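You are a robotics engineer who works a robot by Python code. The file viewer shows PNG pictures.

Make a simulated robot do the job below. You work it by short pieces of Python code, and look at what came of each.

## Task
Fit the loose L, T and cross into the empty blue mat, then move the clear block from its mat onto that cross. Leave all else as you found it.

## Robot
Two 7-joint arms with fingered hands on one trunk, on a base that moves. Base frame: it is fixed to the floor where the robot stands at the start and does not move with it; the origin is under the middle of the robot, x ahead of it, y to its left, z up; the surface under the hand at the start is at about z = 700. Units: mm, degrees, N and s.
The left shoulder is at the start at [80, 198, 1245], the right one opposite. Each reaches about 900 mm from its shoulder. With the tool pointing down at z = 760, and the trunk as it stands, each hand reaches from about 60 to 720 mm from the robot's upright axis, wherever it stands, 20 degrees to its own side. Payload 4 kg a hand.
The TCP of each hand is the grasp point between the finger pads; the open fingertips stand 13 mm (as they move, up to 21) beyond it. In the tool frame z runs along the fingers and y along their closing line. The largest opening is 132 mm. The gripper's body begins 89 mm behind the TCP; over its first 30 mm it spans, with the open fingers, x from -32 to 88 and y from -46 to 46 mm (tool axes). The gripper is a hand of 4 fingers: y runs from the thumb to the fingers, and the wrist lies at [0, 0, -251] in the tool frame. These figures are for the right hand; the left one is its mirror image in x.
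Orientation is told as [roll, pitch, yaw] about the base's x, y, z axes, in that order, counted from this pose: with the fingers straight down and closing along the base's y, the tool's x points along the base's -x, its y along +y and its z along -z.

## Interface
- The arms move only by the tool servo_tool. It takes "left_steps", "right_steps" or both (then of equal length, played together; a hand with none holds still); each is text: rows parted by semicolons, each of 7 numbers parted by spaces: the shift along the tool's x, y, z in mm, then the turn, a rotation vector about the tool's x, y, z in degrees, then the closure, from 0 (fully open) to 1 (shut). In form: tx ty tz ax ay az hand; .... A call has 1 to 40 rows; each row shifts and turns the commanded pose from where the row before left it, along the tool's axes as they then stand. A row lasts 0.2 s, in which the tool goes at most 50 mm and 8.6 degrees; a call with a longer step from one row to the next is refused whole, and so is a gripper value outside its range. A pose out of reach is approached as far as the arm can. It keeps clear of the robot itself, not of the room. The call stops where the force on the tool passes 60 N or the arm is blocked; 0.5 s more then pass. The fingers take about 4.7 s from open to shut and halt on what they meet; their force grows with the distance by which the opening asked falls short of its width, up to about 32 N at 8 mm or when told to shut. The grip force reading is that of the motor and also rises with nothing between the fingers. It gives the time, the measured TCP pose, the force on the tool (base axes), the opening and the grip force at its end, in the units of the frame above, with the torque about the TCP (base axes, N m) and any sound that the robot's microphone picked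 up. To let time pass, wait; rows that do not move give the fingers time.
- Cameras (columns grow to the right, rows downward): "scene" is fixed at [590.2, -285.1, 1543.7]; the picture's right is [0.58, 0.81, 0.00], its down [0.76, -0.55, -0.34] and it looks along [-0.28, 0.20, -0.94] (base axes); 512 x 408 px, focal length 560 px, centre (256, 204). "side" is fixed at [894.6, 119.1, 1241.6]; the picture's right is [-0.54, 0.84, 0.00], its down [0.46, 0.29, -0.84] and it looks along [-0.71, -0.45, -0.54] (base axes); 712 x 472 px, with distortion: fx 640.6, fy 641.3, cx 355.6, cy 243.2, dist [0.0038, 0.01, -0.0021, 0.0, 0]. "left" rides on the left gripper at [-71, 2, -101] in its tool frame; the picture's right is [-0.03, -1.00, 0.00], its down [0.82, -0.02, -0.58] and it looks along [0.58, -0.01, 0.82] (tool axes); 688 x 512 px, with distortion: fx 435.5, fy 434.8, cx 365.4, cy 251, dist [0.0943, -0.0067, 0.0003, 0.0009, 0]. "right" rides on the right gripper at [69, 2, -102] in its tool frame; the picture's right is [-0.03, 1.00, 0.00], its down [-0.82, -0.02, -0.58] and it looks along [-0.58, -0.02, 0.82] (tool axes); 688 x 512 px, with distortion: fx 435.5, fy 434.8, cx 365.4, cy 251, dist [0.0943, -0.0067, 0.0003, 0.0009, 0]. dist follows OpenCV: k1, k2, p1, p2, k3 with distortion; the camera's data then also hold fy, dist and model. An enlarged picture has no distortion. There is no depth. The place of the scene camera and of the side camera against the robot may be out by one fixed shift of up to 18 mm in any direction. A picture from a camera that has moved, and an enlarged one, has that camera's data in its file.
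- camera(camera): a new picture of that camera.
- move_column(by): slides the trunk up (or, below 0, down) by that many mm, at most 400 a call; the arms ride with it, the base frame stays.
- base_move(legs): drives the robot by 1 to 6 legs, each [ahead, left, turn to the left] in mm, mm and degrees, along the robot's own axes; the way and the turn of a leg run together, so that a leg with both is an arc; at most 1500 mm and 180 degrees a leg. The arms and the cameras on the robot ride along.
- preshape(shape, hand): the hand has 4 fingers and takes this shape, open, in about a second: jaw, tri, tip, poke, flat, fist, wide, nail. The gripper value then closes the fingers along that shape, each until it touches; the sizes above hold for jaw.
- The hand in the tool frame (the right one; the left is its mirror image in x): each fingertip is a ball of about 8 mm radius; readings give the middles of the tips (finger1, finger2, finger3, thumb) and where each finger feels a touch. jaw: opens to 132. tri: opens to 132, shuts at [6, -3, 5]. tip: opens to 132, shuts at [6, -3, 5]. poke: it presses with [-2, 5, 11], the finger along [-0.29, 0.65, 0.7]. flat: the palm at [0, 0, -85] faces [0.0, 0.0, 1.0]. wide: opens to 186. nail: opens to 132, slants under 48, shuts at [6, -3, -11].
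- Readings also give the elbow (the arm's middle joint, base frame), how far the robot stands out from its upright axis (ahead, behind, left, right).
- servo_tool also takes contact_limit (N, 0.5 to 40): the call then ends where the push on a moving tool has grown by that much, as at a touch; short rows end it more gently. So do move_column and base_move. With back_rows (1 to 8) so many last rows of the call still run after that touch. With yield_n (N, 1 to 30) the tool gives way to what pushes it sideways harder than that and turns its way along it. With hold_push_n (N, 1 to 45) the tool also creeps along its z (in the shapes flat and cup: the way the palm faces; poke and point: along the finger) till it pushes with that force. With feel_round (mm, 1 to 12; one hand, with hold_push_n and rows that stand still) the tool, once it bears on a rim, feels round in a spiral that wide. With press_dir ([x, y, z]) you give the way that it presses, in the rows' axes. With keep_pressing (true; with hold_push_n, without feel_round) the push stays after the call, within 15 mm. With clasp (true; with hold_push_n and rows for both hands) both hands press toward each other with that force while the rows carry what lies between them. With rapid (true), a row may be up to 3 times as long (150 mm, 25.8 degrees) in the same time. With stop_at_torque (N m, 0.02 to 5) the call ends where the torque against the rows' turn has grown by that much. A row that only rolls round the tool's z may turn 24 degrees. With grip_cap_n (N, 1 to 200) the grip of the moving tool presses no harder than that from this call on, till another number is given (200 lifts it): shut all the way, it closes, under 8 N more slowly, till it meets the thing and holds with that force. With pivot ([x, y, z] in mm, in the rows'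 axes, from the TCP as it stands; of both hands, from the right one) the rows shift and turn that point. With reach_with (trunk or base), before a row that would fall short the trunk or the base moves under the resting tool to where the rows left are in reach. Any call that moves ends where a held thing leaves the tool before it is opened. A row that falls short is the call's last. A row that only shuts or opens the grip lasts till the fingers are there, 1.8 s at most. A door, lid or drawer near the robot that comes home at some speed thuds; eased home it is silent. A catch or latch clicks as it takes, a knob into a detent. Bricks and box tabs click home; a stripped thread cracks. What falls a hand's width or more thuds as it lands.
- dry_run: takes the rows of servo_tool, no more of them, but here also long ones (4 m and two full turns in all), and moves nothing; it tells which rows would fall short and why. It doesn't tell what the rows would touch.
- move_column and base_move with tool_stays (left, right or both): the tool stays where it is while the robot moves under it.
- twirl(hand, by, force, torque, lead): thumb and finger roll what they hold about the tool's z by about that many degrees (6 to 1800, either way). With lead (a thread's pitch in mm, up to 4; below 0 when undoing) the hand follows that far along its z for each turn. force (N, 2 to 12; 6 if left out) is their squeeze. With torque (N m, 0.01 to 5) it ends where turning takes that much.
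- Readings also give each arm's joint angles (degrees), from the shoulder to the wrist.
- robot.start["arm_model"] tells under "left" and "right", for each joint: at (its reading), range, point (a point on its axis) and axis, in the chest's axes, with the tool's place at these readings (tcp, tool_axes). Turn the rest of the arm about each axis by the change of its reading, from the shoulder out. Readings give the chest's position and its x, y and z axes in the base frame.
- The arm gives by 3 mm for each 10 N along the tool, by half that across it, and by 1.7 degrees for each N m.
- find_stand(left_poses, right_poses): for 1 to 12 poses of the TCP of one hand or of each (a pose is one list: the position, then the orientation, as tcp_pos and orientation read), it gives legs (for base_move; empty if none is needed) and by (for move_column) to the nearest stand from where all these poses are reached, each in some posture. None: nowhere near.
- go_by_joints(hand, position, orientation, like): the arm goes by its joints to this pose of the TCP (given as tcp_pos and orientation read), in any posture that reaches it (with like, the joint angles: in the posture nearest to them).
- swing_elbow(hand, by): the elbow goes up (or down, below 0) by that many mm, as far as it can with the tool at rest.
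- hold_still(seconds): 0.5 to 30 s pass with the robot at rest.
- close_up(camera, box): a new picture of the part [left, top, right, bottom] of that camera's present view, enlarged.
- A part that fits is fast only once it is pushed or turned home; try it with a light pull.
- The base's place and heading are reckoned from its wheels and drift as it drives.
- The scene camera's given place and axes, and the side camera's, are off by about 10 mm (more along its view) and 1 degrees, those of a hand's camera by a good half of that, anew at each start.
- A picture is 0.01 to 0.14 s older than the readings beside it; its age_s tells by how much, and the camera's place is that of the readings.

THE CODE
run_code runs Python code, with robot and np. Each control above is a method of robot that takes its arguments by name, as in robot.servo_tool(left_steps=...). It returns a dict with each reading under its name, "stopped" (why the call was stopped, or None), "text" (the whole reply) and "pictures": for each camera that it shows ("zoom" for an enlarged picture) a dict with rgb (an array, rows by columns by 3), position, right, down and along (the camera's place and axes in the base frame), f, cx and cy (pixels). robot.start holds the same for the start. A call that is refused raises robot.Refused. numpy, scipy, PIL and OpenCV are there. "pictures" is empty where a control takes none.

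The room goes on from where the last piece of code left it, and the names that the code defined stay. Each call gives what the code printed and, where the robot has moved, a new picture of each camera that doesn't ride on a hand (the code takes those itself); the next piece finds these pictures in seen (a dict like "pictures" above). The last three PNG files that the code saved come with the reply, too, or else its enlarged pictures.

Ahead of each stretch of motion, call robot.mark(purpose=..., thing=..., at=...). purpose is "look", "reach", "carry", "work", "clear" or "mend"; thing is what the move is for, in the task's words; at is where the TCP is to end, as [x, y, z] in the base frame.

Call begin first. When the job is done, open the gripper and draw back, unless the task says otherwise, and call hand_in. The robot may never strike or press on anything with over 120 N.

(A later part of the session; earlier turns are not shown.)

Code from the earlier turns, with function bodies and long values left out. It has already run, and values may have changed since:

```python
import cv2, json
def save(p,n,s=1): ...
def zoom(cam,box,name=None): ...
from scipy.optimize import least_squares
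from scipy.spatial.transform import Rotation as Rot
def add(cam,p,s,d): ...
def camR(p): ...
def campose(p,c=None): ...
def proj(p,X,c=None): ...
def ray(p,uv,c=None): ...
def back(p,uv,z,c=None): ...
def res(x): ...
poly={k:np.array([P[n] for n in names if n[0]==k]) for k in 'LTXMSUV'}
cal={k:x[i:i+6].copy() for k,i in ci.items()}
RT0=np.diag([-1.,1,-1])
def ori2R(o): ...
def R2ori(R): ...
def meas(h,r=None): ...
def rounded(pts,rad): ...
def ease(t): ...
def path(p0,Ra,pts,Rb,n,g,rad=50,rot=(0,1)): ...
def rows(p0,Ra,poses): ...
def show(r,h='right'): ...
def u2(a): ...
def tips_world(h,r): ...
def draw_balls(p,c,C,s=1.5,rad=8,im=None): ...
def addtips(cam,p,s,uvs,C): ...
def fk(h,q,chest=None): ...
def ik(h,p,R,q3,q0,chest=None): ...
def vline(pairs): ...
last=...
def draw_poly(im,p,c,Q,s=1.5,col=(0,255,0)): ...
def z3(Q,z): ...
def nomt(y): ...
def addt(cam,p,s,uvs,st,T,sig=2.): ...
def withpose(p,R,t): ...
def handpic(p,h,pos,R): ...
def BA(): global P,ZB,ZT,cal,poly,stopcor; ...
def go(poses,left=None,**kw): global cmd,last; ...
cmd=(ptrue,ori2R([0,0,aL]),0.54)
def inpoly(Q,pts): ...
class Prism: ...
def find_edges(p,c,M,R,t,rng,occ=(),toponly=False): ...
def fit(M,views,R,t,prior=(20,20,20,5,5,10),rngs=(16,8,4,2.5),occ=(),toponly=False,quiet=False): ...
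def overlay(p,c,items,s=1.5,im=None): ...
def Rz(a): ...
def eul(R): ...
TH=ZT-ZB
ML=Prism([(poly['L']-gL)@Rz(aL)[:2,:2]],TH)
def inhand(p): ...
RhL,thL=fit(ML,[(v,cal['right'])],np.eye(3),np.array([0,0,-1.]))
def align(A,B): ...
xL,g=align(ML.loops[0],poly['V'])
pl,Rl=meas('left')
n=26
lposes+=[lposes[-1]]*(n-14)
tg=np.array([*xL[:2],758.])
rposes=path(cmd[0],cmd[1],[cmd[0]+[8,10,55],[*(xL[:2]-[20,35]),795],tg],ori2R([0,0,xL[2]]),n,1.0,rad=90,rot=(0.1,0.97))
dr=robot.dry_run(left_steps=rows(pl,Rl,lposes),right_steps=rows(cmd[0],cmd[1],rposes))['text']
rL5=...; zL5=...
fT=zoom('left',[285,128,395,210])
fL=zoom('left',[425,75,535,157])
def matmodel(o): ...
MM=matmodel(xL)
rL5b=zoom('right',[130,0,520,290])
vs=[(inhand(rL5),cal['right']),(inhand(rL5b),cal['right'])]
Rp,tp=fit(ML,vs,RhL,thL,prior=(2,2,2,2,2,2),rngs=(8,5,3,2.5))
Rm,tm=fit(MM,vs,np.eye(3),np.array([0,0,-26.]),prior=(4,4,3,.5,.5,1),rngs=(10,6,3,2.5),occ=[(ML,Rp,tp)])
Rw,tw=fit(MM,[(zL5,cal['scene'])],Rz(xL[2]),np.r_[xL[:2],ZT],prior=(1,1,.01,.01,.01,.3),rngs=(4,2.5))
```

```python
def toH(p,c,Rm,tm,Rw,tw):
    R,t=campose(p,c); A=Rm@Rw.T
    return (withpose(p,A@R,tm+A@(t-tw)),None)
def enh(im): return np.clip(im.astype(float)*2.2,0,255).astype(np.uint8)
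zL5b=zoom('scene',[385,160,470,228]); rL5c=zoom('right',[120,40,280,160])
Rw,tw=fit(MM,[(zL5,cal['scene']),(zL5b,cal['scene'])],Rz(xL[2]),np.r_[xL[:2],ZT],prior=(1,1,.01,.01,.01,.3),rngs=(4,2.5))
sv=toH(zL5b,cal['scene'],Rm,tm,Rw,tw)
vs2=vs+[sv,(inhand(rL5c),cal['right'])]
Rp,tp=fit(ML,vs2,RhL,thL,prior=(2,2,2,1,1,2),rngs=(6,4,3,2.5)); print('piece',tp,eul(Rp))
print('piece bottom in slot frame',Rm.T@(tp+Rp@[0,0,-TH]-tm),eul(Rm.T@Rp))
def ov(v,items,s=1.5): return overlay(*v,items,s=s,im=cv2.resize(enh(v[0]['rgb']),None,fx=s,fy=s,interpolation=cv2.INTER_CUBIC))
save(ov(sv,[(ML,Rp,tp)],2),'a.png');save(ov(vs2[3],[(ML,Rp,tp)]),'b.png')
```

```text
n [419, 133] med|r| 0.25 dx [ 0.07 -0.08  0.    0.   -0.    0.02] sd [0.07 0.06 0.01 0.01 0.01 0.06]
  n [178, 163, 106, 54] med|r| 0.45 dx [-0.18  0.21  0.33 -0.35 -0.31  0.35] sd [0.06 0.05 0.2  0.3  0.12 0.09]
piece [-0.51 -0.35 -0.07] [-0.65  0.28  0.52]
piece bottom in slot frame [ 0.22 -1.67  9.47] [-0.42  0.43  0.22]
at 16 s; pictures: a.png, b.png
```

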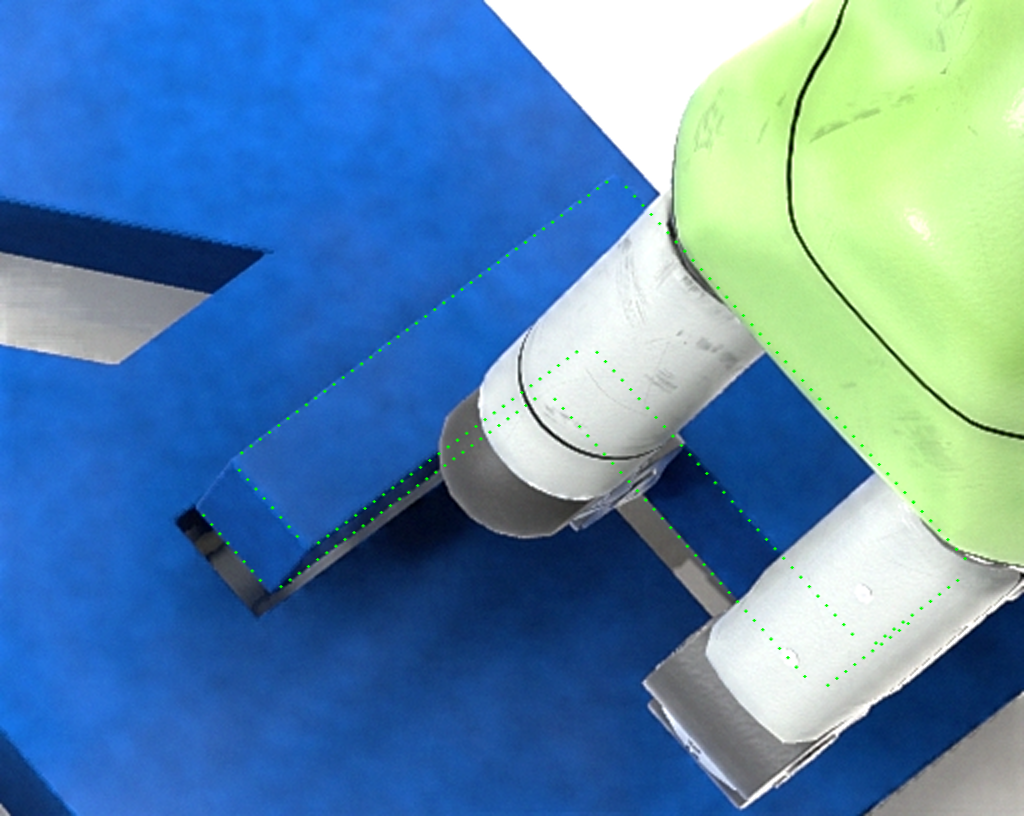

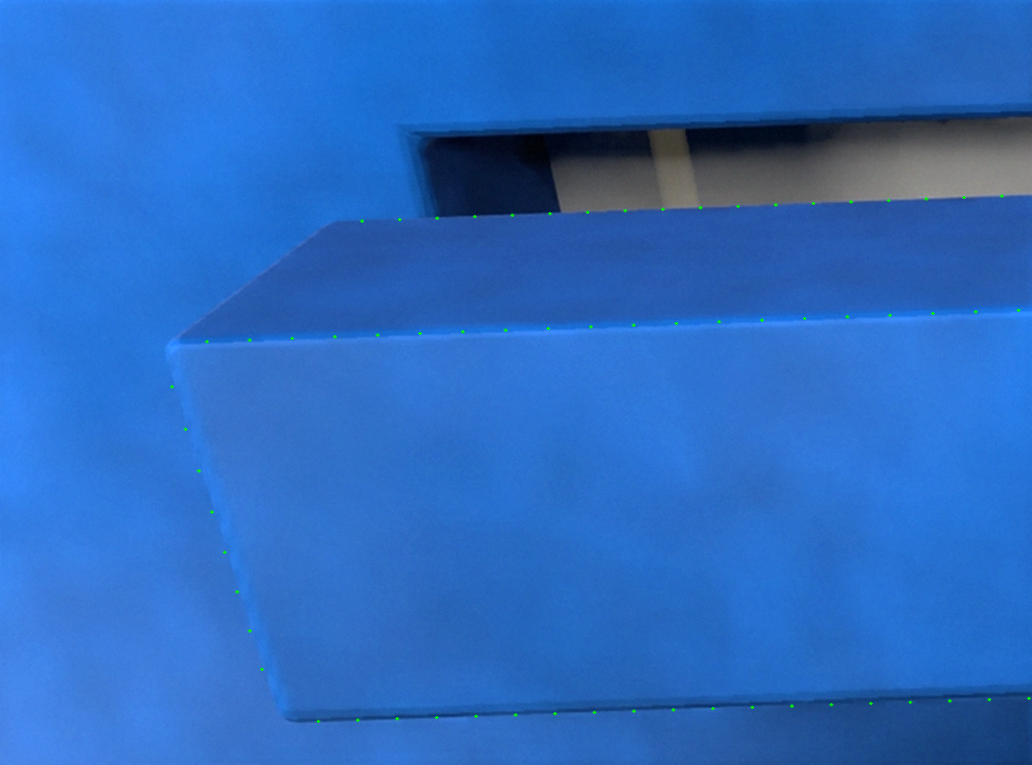

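```python
def hmove(d,yaw=0,roll=0,pitch=0):
    RH=cmd[1]@RT0
    return cmd[0]+RH@np.array(d,float), RH@Rot.from_euler('xyz',[roll,pitch,yaw],degrees=True).as_matrix()@RT0
def rel(M,MM,xo,Rp,tp,Rm,tm,box,sbox,pics=True,pp=(2,2,2,1,1,2),rng=(10,6,3,2.5)):
    a=zoom('right',[0,0,688,512]); b=zoom('right',box); z=zoom('scene',sbox); z0=zoom('scene',[330,135,480,255])
    vs=[(inhand(a),cal['right']),(inhand(b),cal['right'])]
    Rm,tm=fit(MM,vs,Rm,tm,prior=(3,3,3,.3,.3,1),rngs=rng,occ=[(M,Rp,tp)])
    Rw,tw=fit(MM,[(z0,cal['scene']),(z,cal['scene'])],Rz(xo[2]),np.r_[xo[:2],ZT],prior=(1,1,.01,.01,.01,.3),rngs=(4,2.5))
    sv=toH(z,cal['scene'],Rm,tm,Rw,tw)
    inside=(Rm.T@(tp-tm))[2]<TH
    Rp,tp=fit(M,vs+[sv],Rp,tp,prior=pp,rngs=(6,4,3,2.5),toponly=inside)
    e=Rm.T@(tp+Rp@[0,0,-TH]-tm); ea=eul(Rm.T@Rp)
    print('piece',tp,eul(Rp),'mat',tm,eul(Rm)); print('piece bottom in slot frame',e,ea)
    if pics:
        save(ov(vs[1],[(M,Rp,tp),(MM,Rm,tm)]),'a.png'); save(ov(sv,[(M,Rp,tp)],2),'b.png')
    return Rp,tp,Rm,tm,e,ea
d=np.array([-0.25,1.7,-7.6]); tg,Rg=hmove(d,-0.15)
robot.mark(purpose='carry',thing='loose L',at=[float(tg[0]),float(tg[1]),746.])
go(path(cmd[0],cmd[1],[tg],Rg,3,1.0))
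Rp,tp,Rm,tm,e,ea=rel(ML,MM,xL,Rp,tp,Rm,tm-d,[120,0,520,310],[385,160,470,228])
```

```text
t: 17.2
right_tcp_pos: [522.4, 119.4, 749.6]
right_orientation: [0.1, 0.0, 0.6]
right_ft_force: [0.6, -1.2, 0.8]
right_wrist_torque: [-0.04, 0.01, 0.01]
right_finger_gap: 17.7
right_gripper_force: 8.4
right_shape: jaw
right_fingertips: [[17.4, 14.8, 5.4], [-18.0, 15.4, 4.3], [-17.9, -13.6, 4.3], [18.2, -14.3, 5.2]]
right_touch: [[18.5, 9.2, 5.6], [-18.4, 8.7, 3.2], [-17.5, -9.7, 3.6], [17.8, -9.5, 3.5]]
right_joint angles: [-35.6, 36.4, 3.6, 56.4, 140.0, 118.5, 84.9]
right_elbow: [271.1, -60.4, 1006.9]
chest position: [4.2, 1.7, 1245.6]
stops so far: 1
cmd [524.07 119.57 750.4 ] [0.   0.   0.72] 1.0
  n [170, 59] med|r| 0.13 dx [ 1.21  0.52  0.15  0.02 -0.11 -0.1 ] sd [0.19 0.09 0.27 0.18 0.19 0.11]
  n [717, 116] med|r| 0.29 dx [ 0.03  0.01 -0.   -0.    0.    0.02] sd [0.08 0.07 0.01 0.01 0.01 0.05]
  n [177, 176, 112] med|r| 0.51 dx [ 0.05  0.   -0.27 -0.03 -0.11 -0.08] sd [0.06 0.05 0.14 0.32 0.19 0.1 ]
piece [-0.46 -0.34 -0.33] [-0.68  0.17  0.44] mat [  0.67  -0.08 -18.18] [-0.2  -0.26  0.2 ]
piece bottom in slot frame [-1.18 -0.46  1.46] [-0.47  0.43  0.25]
at 17 s; pictures: scene, side, a.png, b.png
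```

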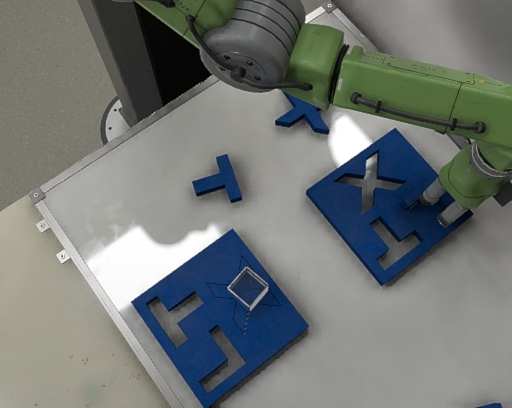

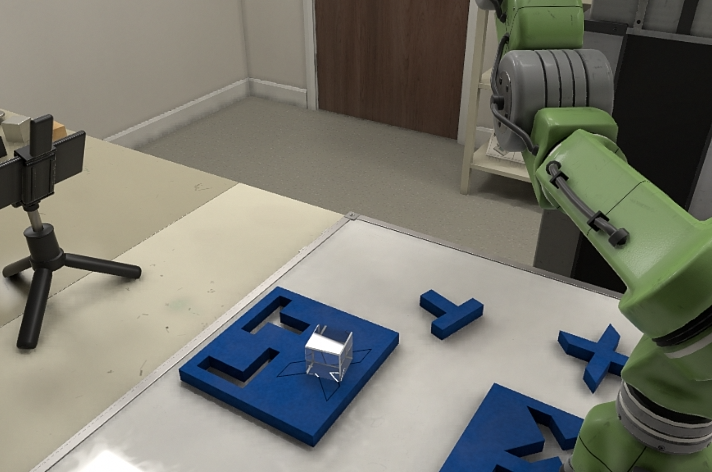

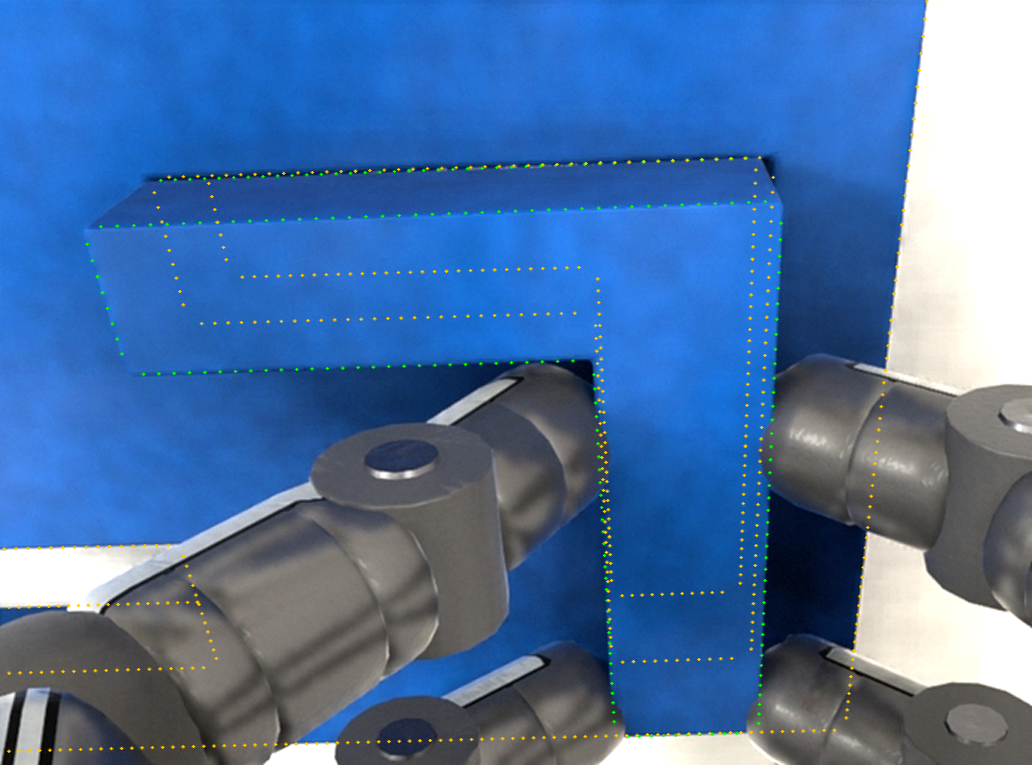

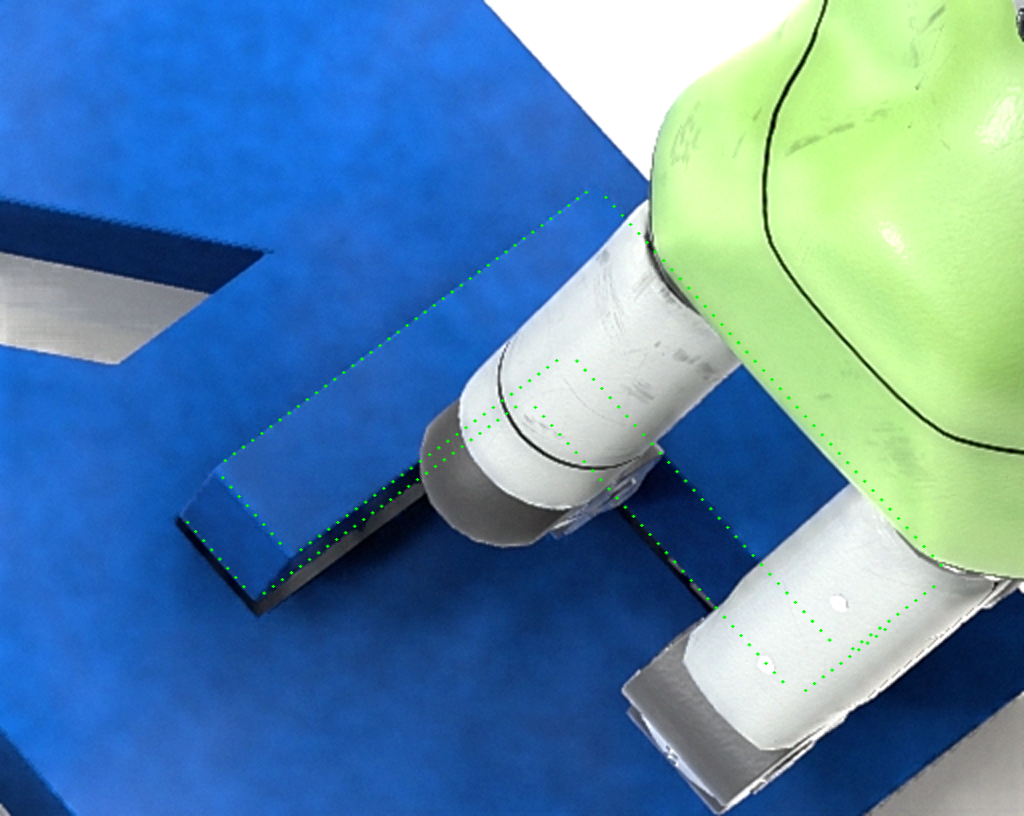

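```python
d=np.array([1.15,0.5,-0.6]); tg,Rg=hmove(d,-0.1)
go([(tg,Rg,1.0)])
Rp,tp,Rm,tm,e,ea=rel(ML,MM,xL,Rp,tp,Rm,tm-d,[120,0,520,310],[385,160,470,228])
if abs(e[:2]).max()<0.55:
    d=np.array([-e[0]*.7,-e[1]*.7,-(e[2]+3.6)]); tg,Rg=hmove(d)
    go(path(cmd[0],cmd[1],[tg],Rg,5,1.0),contact_limit=3)
    Rp,tp,Rm,tm,e,ea=rel(ML,MM,xL,Rp,tp,Rm,tm-d,[120,0,520,310],[385,160,470,228])
```

```text
t: 17.7
right_tcp_pos: [525.2, 118.7, 749.5]
right_orientation: [0.1, 0.1, 0.7]
right_ft_force: [0.7, 0.8, -0.9]
right_wrist_torque: [0.01, -0.02, 0.01]
right_finger_gap: 17.7
right_gripper_force: 8.0
right_shape: jaw
right_fingertips: [[17.4, 14.8, 5.4], [-18.0, 15.4, 4.3], [-17.9, -13.6, 4.3], [18.2, -14.3, 5.2]]
right_touch: [[17.8, 9.2, 5.2], [-17.7, 8.7, 3.9], [-17.4, -8.7, 4.7], [18.5, -9.1, 4.0]]
right_joint angles: [-35.6, 36.8, 3.3, 55.9, 140.3, 117.9, 85.2]
right_elbow: [268.9, -59.9, 1008.0]
chest position: [4.2, 1.7, 1245.6]
stops so far: 1
cmd [525.22 120.09 749.8 ] [0.   0.   0.62] 1.0
  n [153, 59] med|r| 0.11 dx [ 0.38 -0.3   0.57  0.03 -0.08  0.  ] sd [0.2  0.09 0.28 0.18 0.19 0.11]
  n [716, 124] med|r| 0.3 dx [ 0.06 -0.04 -0.   -0.    0.   -0.  ] sd [0.07 0.07 0.01 0.01 0.01 0.05]
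  n [168, 182, 113] med|r| 0.34 dx [-0.02 -0.02  0.11 -0.03 -0.05 -0.03] sd [0.05 0.04 0.14 0.3  0.16 0.09]
piece [-0.48 -0.37 -0.22] [-0.71  0.12  0.41] mat [ -0.1   -0.88 -17.01] [-0.17 -0.34  0.2 ]
piece bottom in slot frame [-0.41  0.31  0.4 ] [-0.54  0.46  0.22]
t: 19.0
right_tcp_pos: [525.8, 120.7, 745.5]
right_orientation: [0.1, 0.0, 0.7]
right_ft_force: [-0.4, 0.2, -0.2]
right_wrist_torque: [-0.01, -0.02, 0.01]
right_finger_gap: 18.0
right_gripper_force: 8.2
right_shape: jaw
right_fingertips: [[17.4, 14.8, 5.4], [-18.0, 15.4, 4.3], [-18.3, -14.8, 3.1], [18.2, -14.3, 5.2]]
right_touch: [[17.6, 8.8, 4.7], [-18.4, 9.3, 3.7], [-17.8, -9.2, 4.0], [17.6, -8.6, 3.6]]
right_joint angles: [-35.6, 37.1, 2.8, 55.3, 141.0, 116.7, 85.8]
right_elbow: [273.6, -59.9, 1009.1]
chest position: [4.2, 1.7, 1245.6]
stops so far: 1
cmd [525.51 119.88 745.8 ] [0.   0.   0.62] 1.0
  n [161, 60] med|r| 0.13 dx [-0.22 -0.37 -0.29 -0.09  0.07  0.07] sd [0.19 0.06 0.2  0.14 0.17 0.11]
  n [739, 159] med|r| 0.32 dx [-0.01  0.1  -0.   -0.    0.    0.06] sd [0.07 0.07 0.01 0.01 0.01 0.05]
  n [142, 144, 75] med|r| 0.32 dx [-0.01 -0.05 -0.09  0.42  0.38  0.06] sd [0.07 0.05 0.16 0.35 0.26 0.1 ]
piece [-0.49 -0.42 -0.31] [-0.29  0.5   0.48] mat [ -0.61  -1.03 -13.3 ] [-0.26 -0.27  0.27]
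piece bottom in slot frame [-0.04  0.54 -3.4 ] [-0.02  0.77  0.22]
at 19 s; pictures: scene, side, a.png, b.png
```

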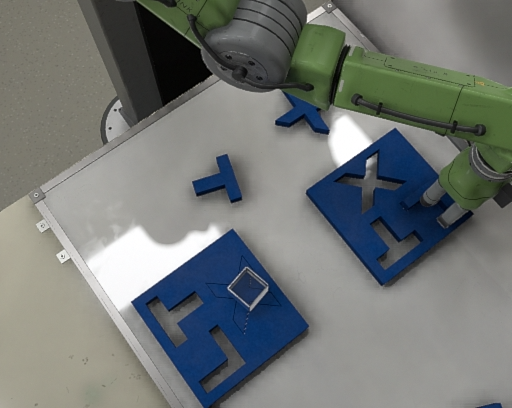

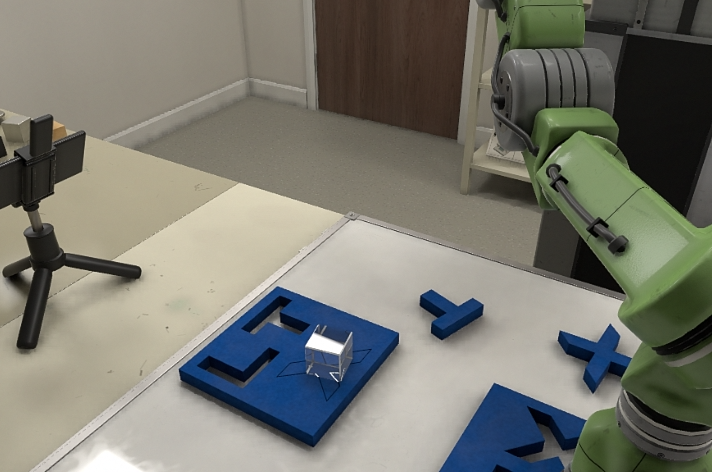

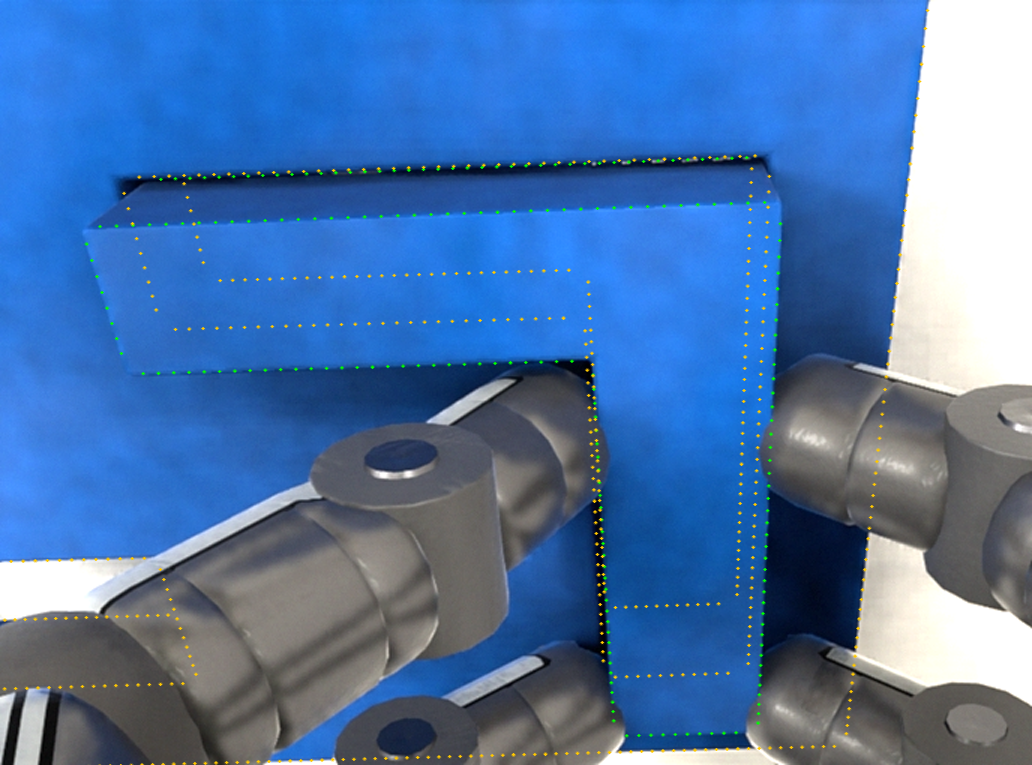

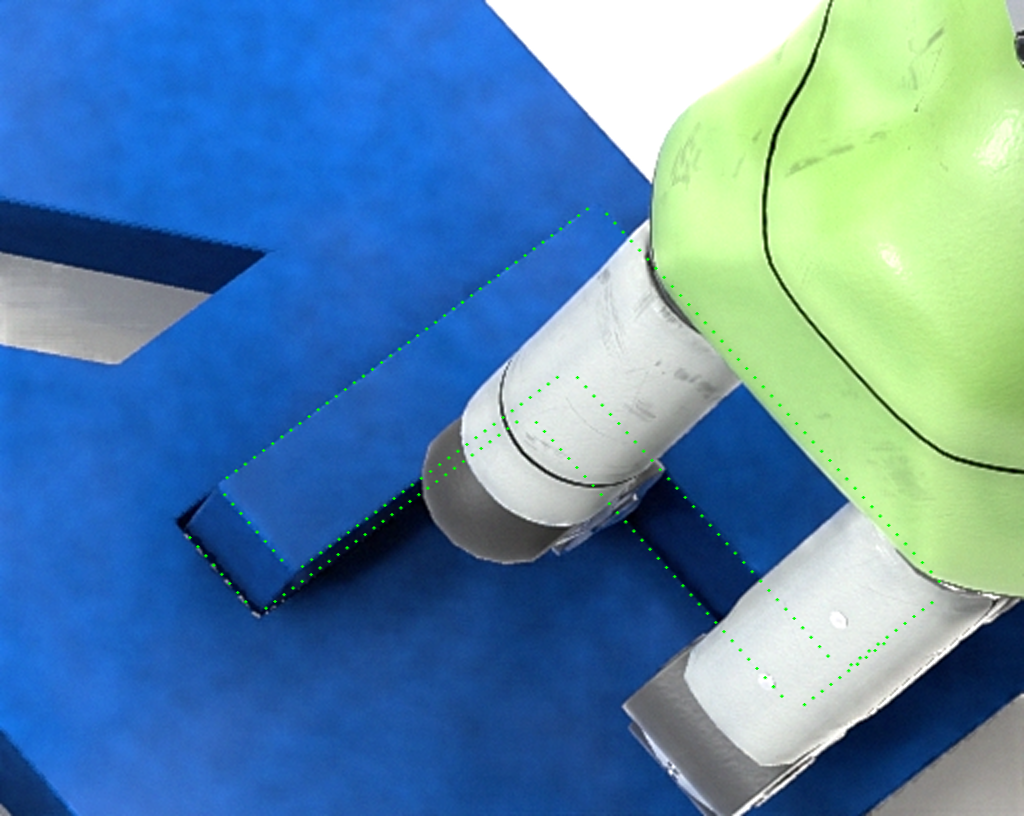

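```python
robot.mark(purpose='clear',thing='loose L',at=[float(v) for v in cmd[0]])
go([(cmd[0],cmd[1],0.80)])
Rp,tp,Rm,tm,e,ea=rel(ML,MM,xL,Rm,tm,Rm,tm,[120,0,520,310],[385,160,470,228],pics=False)
a=zoom('right',[120,0,520,310]);b=zoom('scene',[385,160,470,228]);save(enh(a['rgb']),'a.png',1.5);save(enh(b['rgb']),'b.png',2)
```

```text
t: 20.2
right_tcp_pos: [525.8, 120.8, 745.7]
right_orientation: [0.1, 0.0, 0.7]
right_ft_force: [-0.3, 0.5, 0.7]
right_mean force: [0.01, 0.05, 0.49]
right_wrist_torque: [0.0, 0.01, -0.01]
right_finger_gap: 24.6
right_gripper_force: 0.0
right_shape: jaw
right_fingertips: [[18.0, 18.6, 4.7], [-17.9, 19.0, 5.0], [-17.9, -18.5, 4.5], [18.7, -20.3, 4.0]]
right_joint angles: [-35.6, 37.1, 2.8, 55.3, 140.9, 116.8, 85.8]
right_elbow: [273.6, -59.9, 1009.1]
chest position: [4.1, 1.7, 1245.6]
stops so far: 1
cmd [525.51 119.88 745.8 ] [0.   0.   0.62] 0.8
  n [161, 65] med|r| 0.11 dx [-0.01  0.07 -0.2  -0.01  0.03  0.06] sd [0.19 0.06 0.2  0.14 0.18 0.1 ]
  n [774, 139] med|r| 0.33 dx [ 0.05  0.27 -0.   -0.    0.    0.1 ] sd [0.07 0.07 0.01 0.01 0.01 0.05]
  n [150, 154, 77] med|r| 0.27 dx [ 0.16 -0.07  0.06  0.11  0.89  0.06] sd [0.06 0.04 0.15 0.36 0.26 0.1 ]
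piece [ -0.45  -1.1  -13.23] [-0.14  0.61  0.33] mat [ -0.62  -0.96 -13.49] [-0.27 -0.24  0.33]
piece bottom in slot frame [ -0.07  -0.11 -16.13] [0.13 0.86 0.01]
at 20 s; pictures: scene, side, a.png, b.png
```

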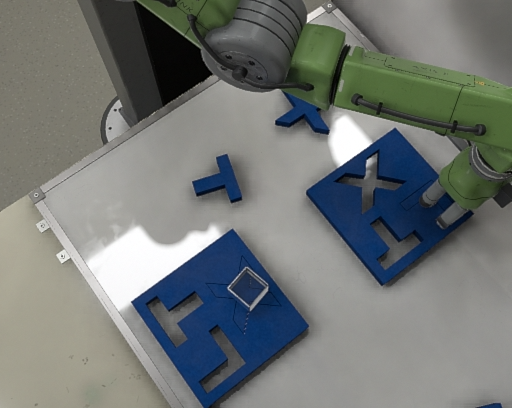

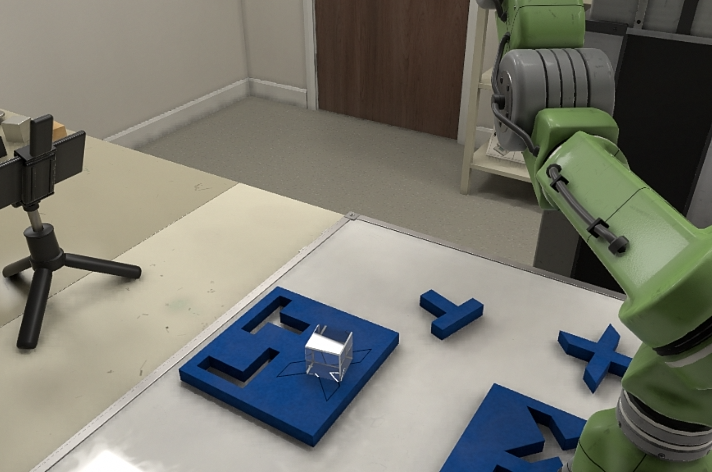

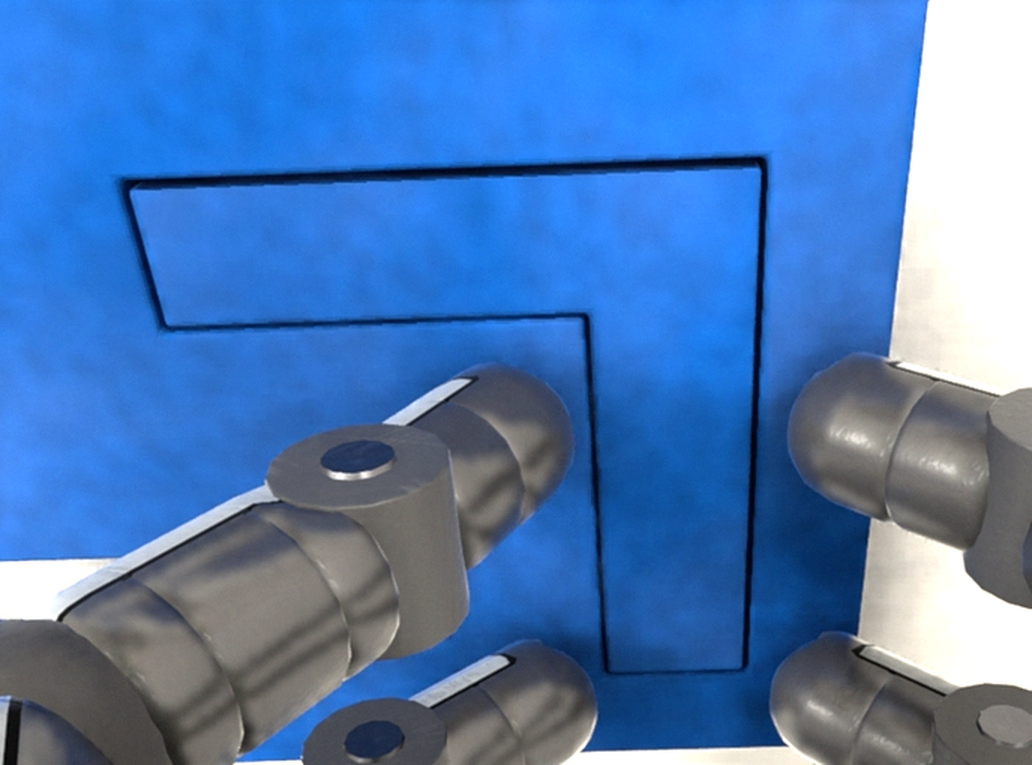

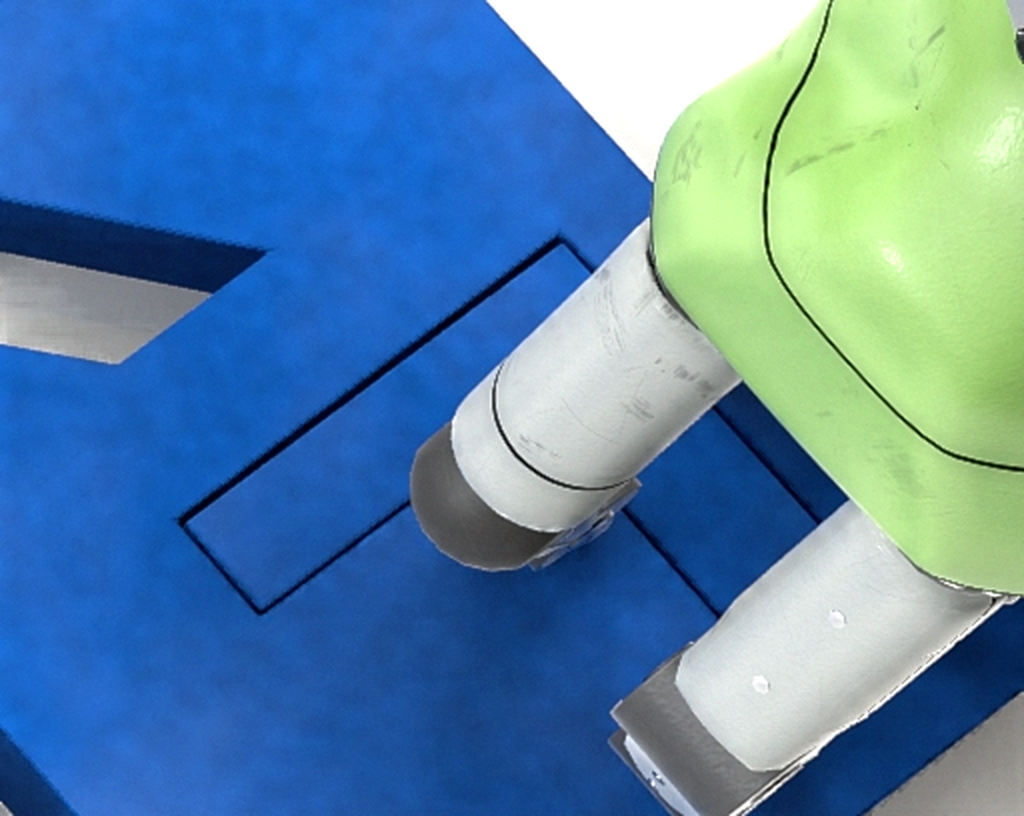

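```python
Tp=poly['T']; d=Tp[0]-Tp[7]; aT=np.degrees(np.arctan2(d[1],d[0]))-90
gT=(Tp[2]+Tp[5])/2-u2(aT)*27.2; print(gT,aT)
MT=Prism([(Tp-gT)@Rz(aT)[:2,:2]],TH); print(MT.loops[0])
xT,g=align(MT.loops[0],poly['U']); print(xT,g)
MMT=matmodel(xT)
tg=np.r_[gT,752.]
rposes=path(cmd[0],cmd[1],[cmd[0]+[0,0,40],[*(gT+[15,17]),780],tg],ori2R([0,0,aT]),19,lambda t:0.8-0.08*ease((t-.2)/.5),rad=70,rot=(0.12,0.97))
dr=robot.dry_run(right_steps=rows(cmd[0],cmd[1],rposes))['text']; print(dr)
if dr.startswith('every row'):
    robot.mark(purpose='reach',thing='loose T',at=[*map(float,gT),733.])
    go(rposes)
    a=zoom('right',[130,0,600,350]); v=inhand(a)
    R_,t_=fit(MT,[(v,cal['right'])],np.eye(3),np.array([0,0,-19.5]),prior=(4,4,3,.4,.4,2)); print(t_,eul(R_)); print(z3(MT.loops[0],0)@R_.T+t_)
    save(overlay(v,cal['right'],[(MT,R_,t_)],im=draw_balls(v,cal['right'],np.array(last['right_fingertips'])@RT0)),'a.png')
```

```text
[ 287.13 -156.16] 72.97121088881991
[[ 45.84  36.9 ]
 [ 27.48  36.9 ]
 [ 27.08  10.3 ]
 [-18.59  10.14]
 [-18.49 -10.09]
 [ 27.32 -10.3 ]
 [ 27.76 -36.89]
 [ 45.84 -37.03]]
[499.7   16.24   0.89   0.8 ] [1.04 0.82 0.59 0.42 0.83 0.64 0.91 1.14 0.9  0.84 0.65 0.98 0.9  0.68 0.75 0.74]
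every row is in reach
right fingertips at the last pose, as now bent (base frame): [[264.0, -168.0, 747.0], [274.0, -133.0, 747.0], [311.0, -144.0, 747.0], [301.0, -179.0, 747.0]]
t: 24.5
right_tcp_pos: [287.4, -156.6, 753.7]
right_orientation: [0.0, 0.0, 72.8]
right_ft_force: [-0.8, 0.4, 0.5]
right_wrist_torque: [0.01, 0.05, -0.02]
right_finger_gap: 38.3
right_gripper_force: 0.0
right_shape: jaw
right_fingertips: [[17.7, 26.0, 4.9], [-17.9, 26.9, 5.1], [-18.1, -25.6, 4.4], [18.2, -26.1, 5.2]]
right_joint angles: [-11.3, -42.8, 37.7, 111.7, 129.1, 135.7, -22.5]
right_elbow: [-7.8, -217.5, 954.1]
chest position: [1.7, 0.2, 1246.8]
stops so far: 1
cmd [ 287.13 -156.16  752.  ] [ 0.    0.   72.97] 0.7200000000000001
  n [168] med|r| 0.2 dx [ 0.66  0.09 -1.78  0.01 -0.02  0.17] sd [0.21 0.07 0.41 0.31 0.27 0.24]
[  0.66   0.09 -21.28] [ 0.01 -0.02  0.17]
[[ 46.39  37.13 -21.26]
 [ 28.03  37.07 -21.26]
 [ 27.7   10.47 -21.27]
 [-17.96  10.18 -21.28]
 [-17.8  -10.05 -21.28]
 [ 28.01 -10.13 -21.27]
 [ 28.53 -36.71 -21.27]
 [ 46.6  -36.81 -21.27]]
at 24 s; pictures: scene, side, a.png
```

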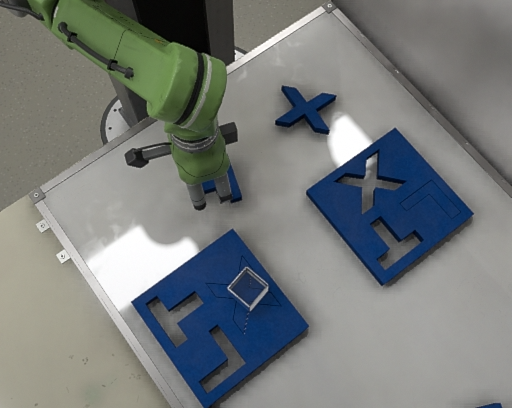

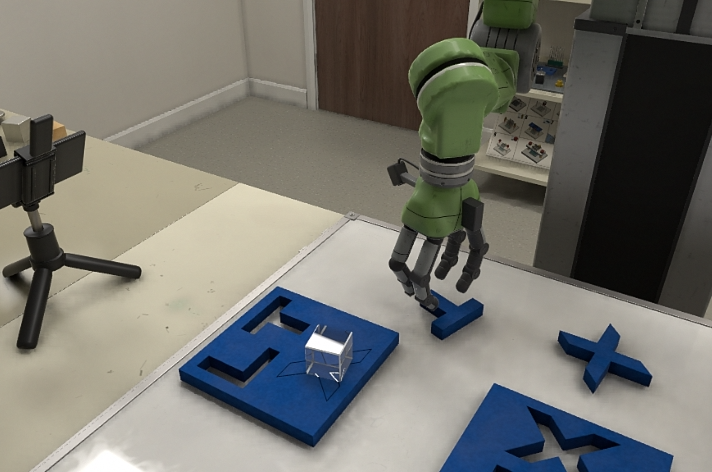

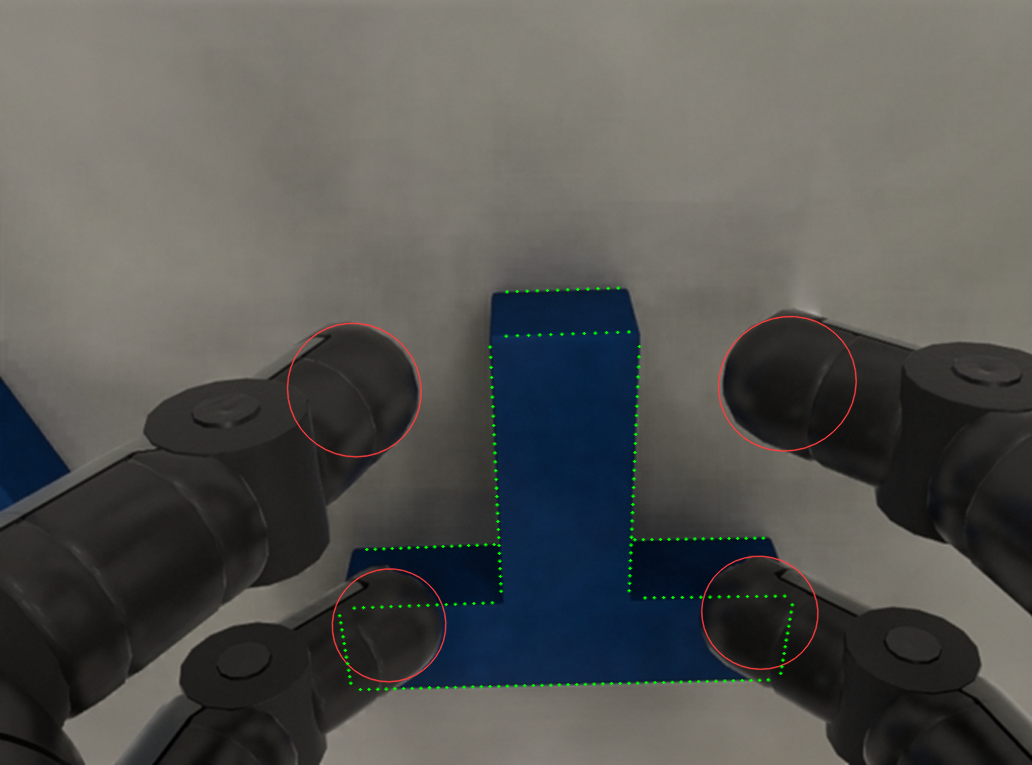

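```python
d=np.array([0.45,0.1,-20.6]); tg,Rg=hmove(d)
go(path(cmd[0],cmd[1],[tg],Rg,6,lambda t:0.72+0.03*min(1,2*t)),contact_limit=5)
a=zoom('right',[180,80,580,380]); v=inhand(a)
R_,t_=fit(MT,[(v,cal['right'])],R_,t_-d,prior=(4,4,3,.4,.4,2)); print(t_,eul(R_)); print(z3(MT.loops[0],0)@R_.T+t_)
save(overlay(v,cal['right'],[(MT,R_,t_)],im=draw_balls(v,cal['right'],np.array(last['right_fingertips'])@RT0)),'a.png')
b=zoom('side',[385,265,505,345]); save(enh(b['rgb']),'b.png',1.5)
```

```text
t: 26.7
right_tcp_pos: [287.7, -155.4, 730.8]
right_orientation: [-0.1, 0.0, 72.7]
right_ft_force: [0.5, -0.1, 0.5]
right_wrist_torque: [0.03, 0.02, -0.02]
right_finger_gap: 33.4
right_gripper_force: 0.2
right_shape: jaw
right_fingertips: [[17.9, 24.3, 4.6], [-18.4, 23.7, 5.3], [-18.9, -24.2, 4.8], [18.2, -25.1, 5.1]]
right_joint angles: [-11.9, -40.5, 33.3, 110.6, 133.0, 129.9, -17.9]
right_elbow: [-13.5, -218.9, 948.8]
chest position: [1.7, 0.2, 1246.8]
stops so far: 1
cmd [ 287.16 -155.7   731.4 ] [ 0.    0.   72.97] 0.75
  n [164] med|r| 0.17 dx [-1.73 -0.32  1.96 -0.1  -0.13 -0.01] sd [0.17 0.05 0.31 0.2  0.24 0.17]
[-1.52 -0.33  1.28] [-0.09 -0.15  0.16]
[[ 44.22  36.69   1.34]
 [ 25.86  36.64   1.29]
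 [ 25.53  10.04   1.33]
 [-20.13   9.76   1.22]
 [-19.98 -10.47   1.25]
 [ 25.83 -10.55   1.37]
 [ 26.34 -37.14   1.41]
 [ 44.42 -37.24   1.46]]
at 27 s; pictures: scene, side, a.png, b.png
```

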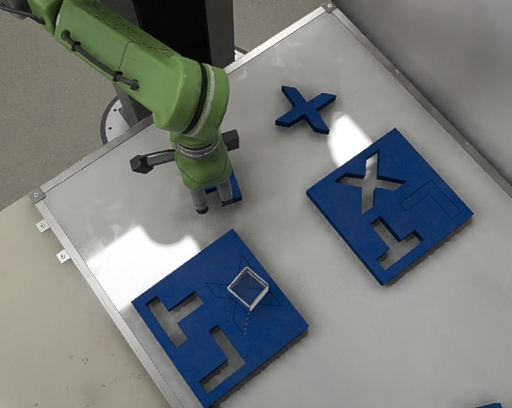

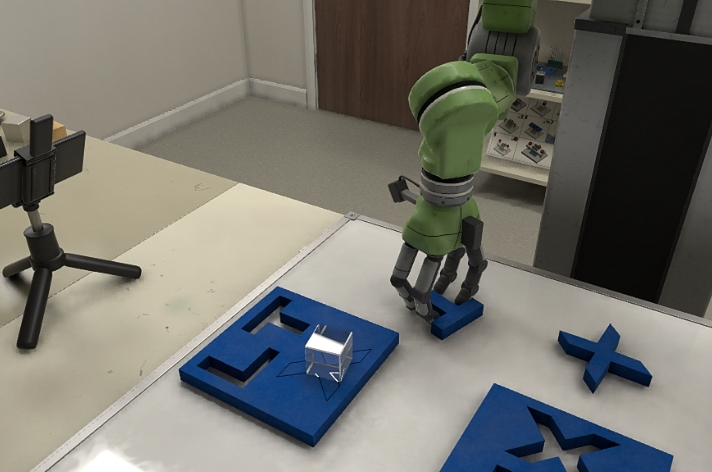

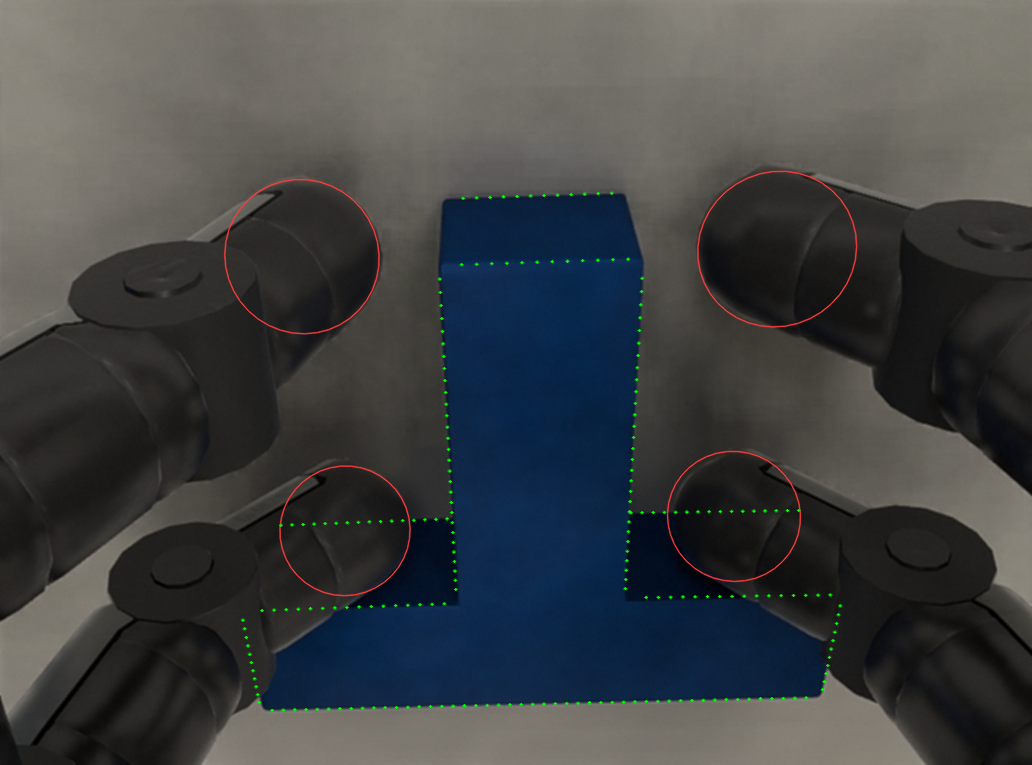

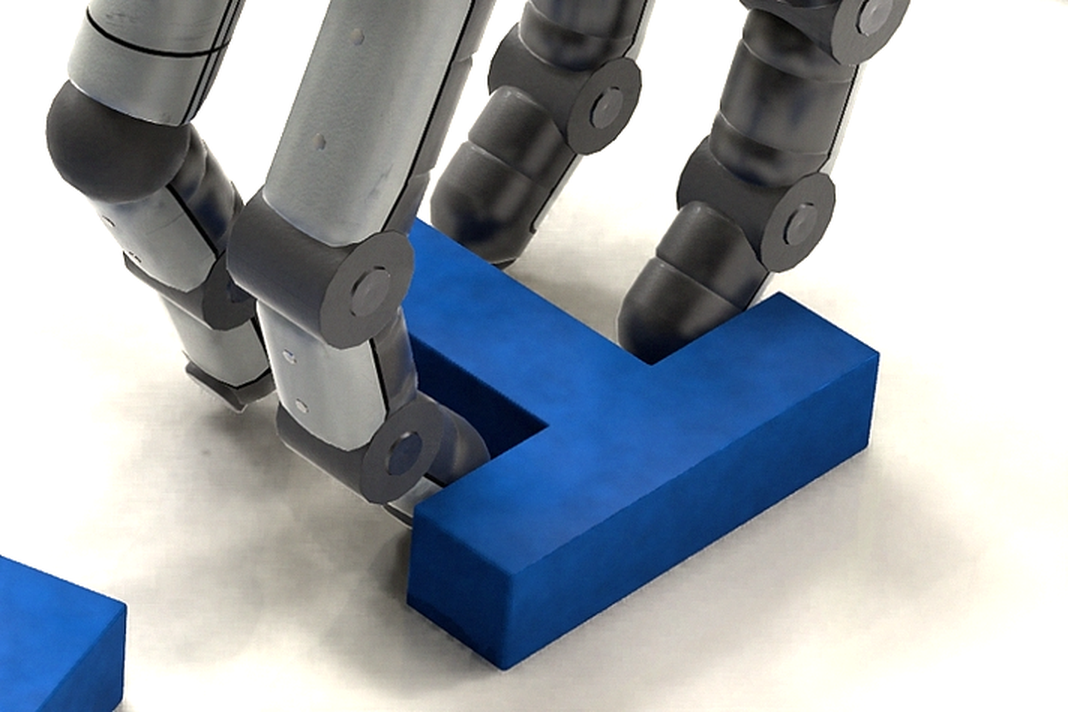

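```python
Rw,tw=fit(MT,[(b,cal['side'])],Rz(aT),np.r_[gT,ZT],prior=(3,3,.01,.01,.01,2),rngs=(6,3,2.5))
d=np.array([-1.0,-0.3,2.2]); tg,Rg=hmove(d)
go([(tg,Rg,0.75),(tg,Rg,0.78),(tg,Rg,0.81),(tg,Rg,1.0)],grip_cap_n=8)
a=zoom('right',[180,80,580,380]); v=inhand(a)
RhT,thT=fit(MT,[(v,cal['right'])],R_,t_-d,prior=(4,4,3,.4,.4,2)); print(thT,eul(RhT)); print(z3(MT.loops[0],0)@RhT.T+thT)
save(overlay(v,cal['right'],[(MT,RhT,thT)]),'a.png')
```

```text
n [203] med|r| 0.51 dx [ 0.06  0.1   0.    0.    0.   -0.13] sd [0.09 0.07 0.01 0.01 0.01 0.15]
t: 28.7
right_tcp_pos: [287.7, -155.9, 735.0]
right_orientation: [0.0, 0.1, 72.9]
right_ft_force: [0.6, 0.7, 0.0]
right_mean force: [-0.07, 0.01, 0.24]
right_wrist_torque: [0.01, -0.02, -0.01]
right_finger_gap: 18.5
right_gripper_force: 8.1
right_shape: jaw
right_fingertips: [[17.5, 15.5, 4.6], [-17.6, 16.2, 5.3], [-17.9, -15.3, 5.5], [17.6, -16.0, 4.9]]
right_touch: [[18.3, 9.3, 5.1], [-18.2, 9.7, 5.5], [-17.7, -10.8, 5.3], [18.0, -10.7, 4.9]]
right_joint angles: [-11.7, -40.8, 33.7, 110.8, 132.6, 130.4, -18.5]
right_elbow: [-13.5, -218.9, 948.8]
chest position: [1.7, 0.2, 1246.8]
stops so far: 1
cmd [ 287.16 -156.74  733.6 ] [ 0.    0.   72.97] 1.0
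  n [117] med|r| 0.16 dx [-0.12 -0.23 -0.19 -0.15 -0.07  0.2 ] sd [0.19 0.06 0.34 0.29 0.24 0.29]
[-0.64 -0.26 -1.11] [-0.25 -0.21  0.35]
[[ 44.97  36.92  -1.1 ]
 [ 26.61  36.81  -1.17]
 [ 26.37  10.21  -1.05]
 [-19.29   9.77  -1.22]
 [-19.06 -10.47  -1.14]
 [ 26.75 -10.39  -0.96]
 [ 27.35 -36.97  -0.85]
 [ 45.43 -37.01  -0.78]]
at 29 s; pictures: scene, side, a.png
```

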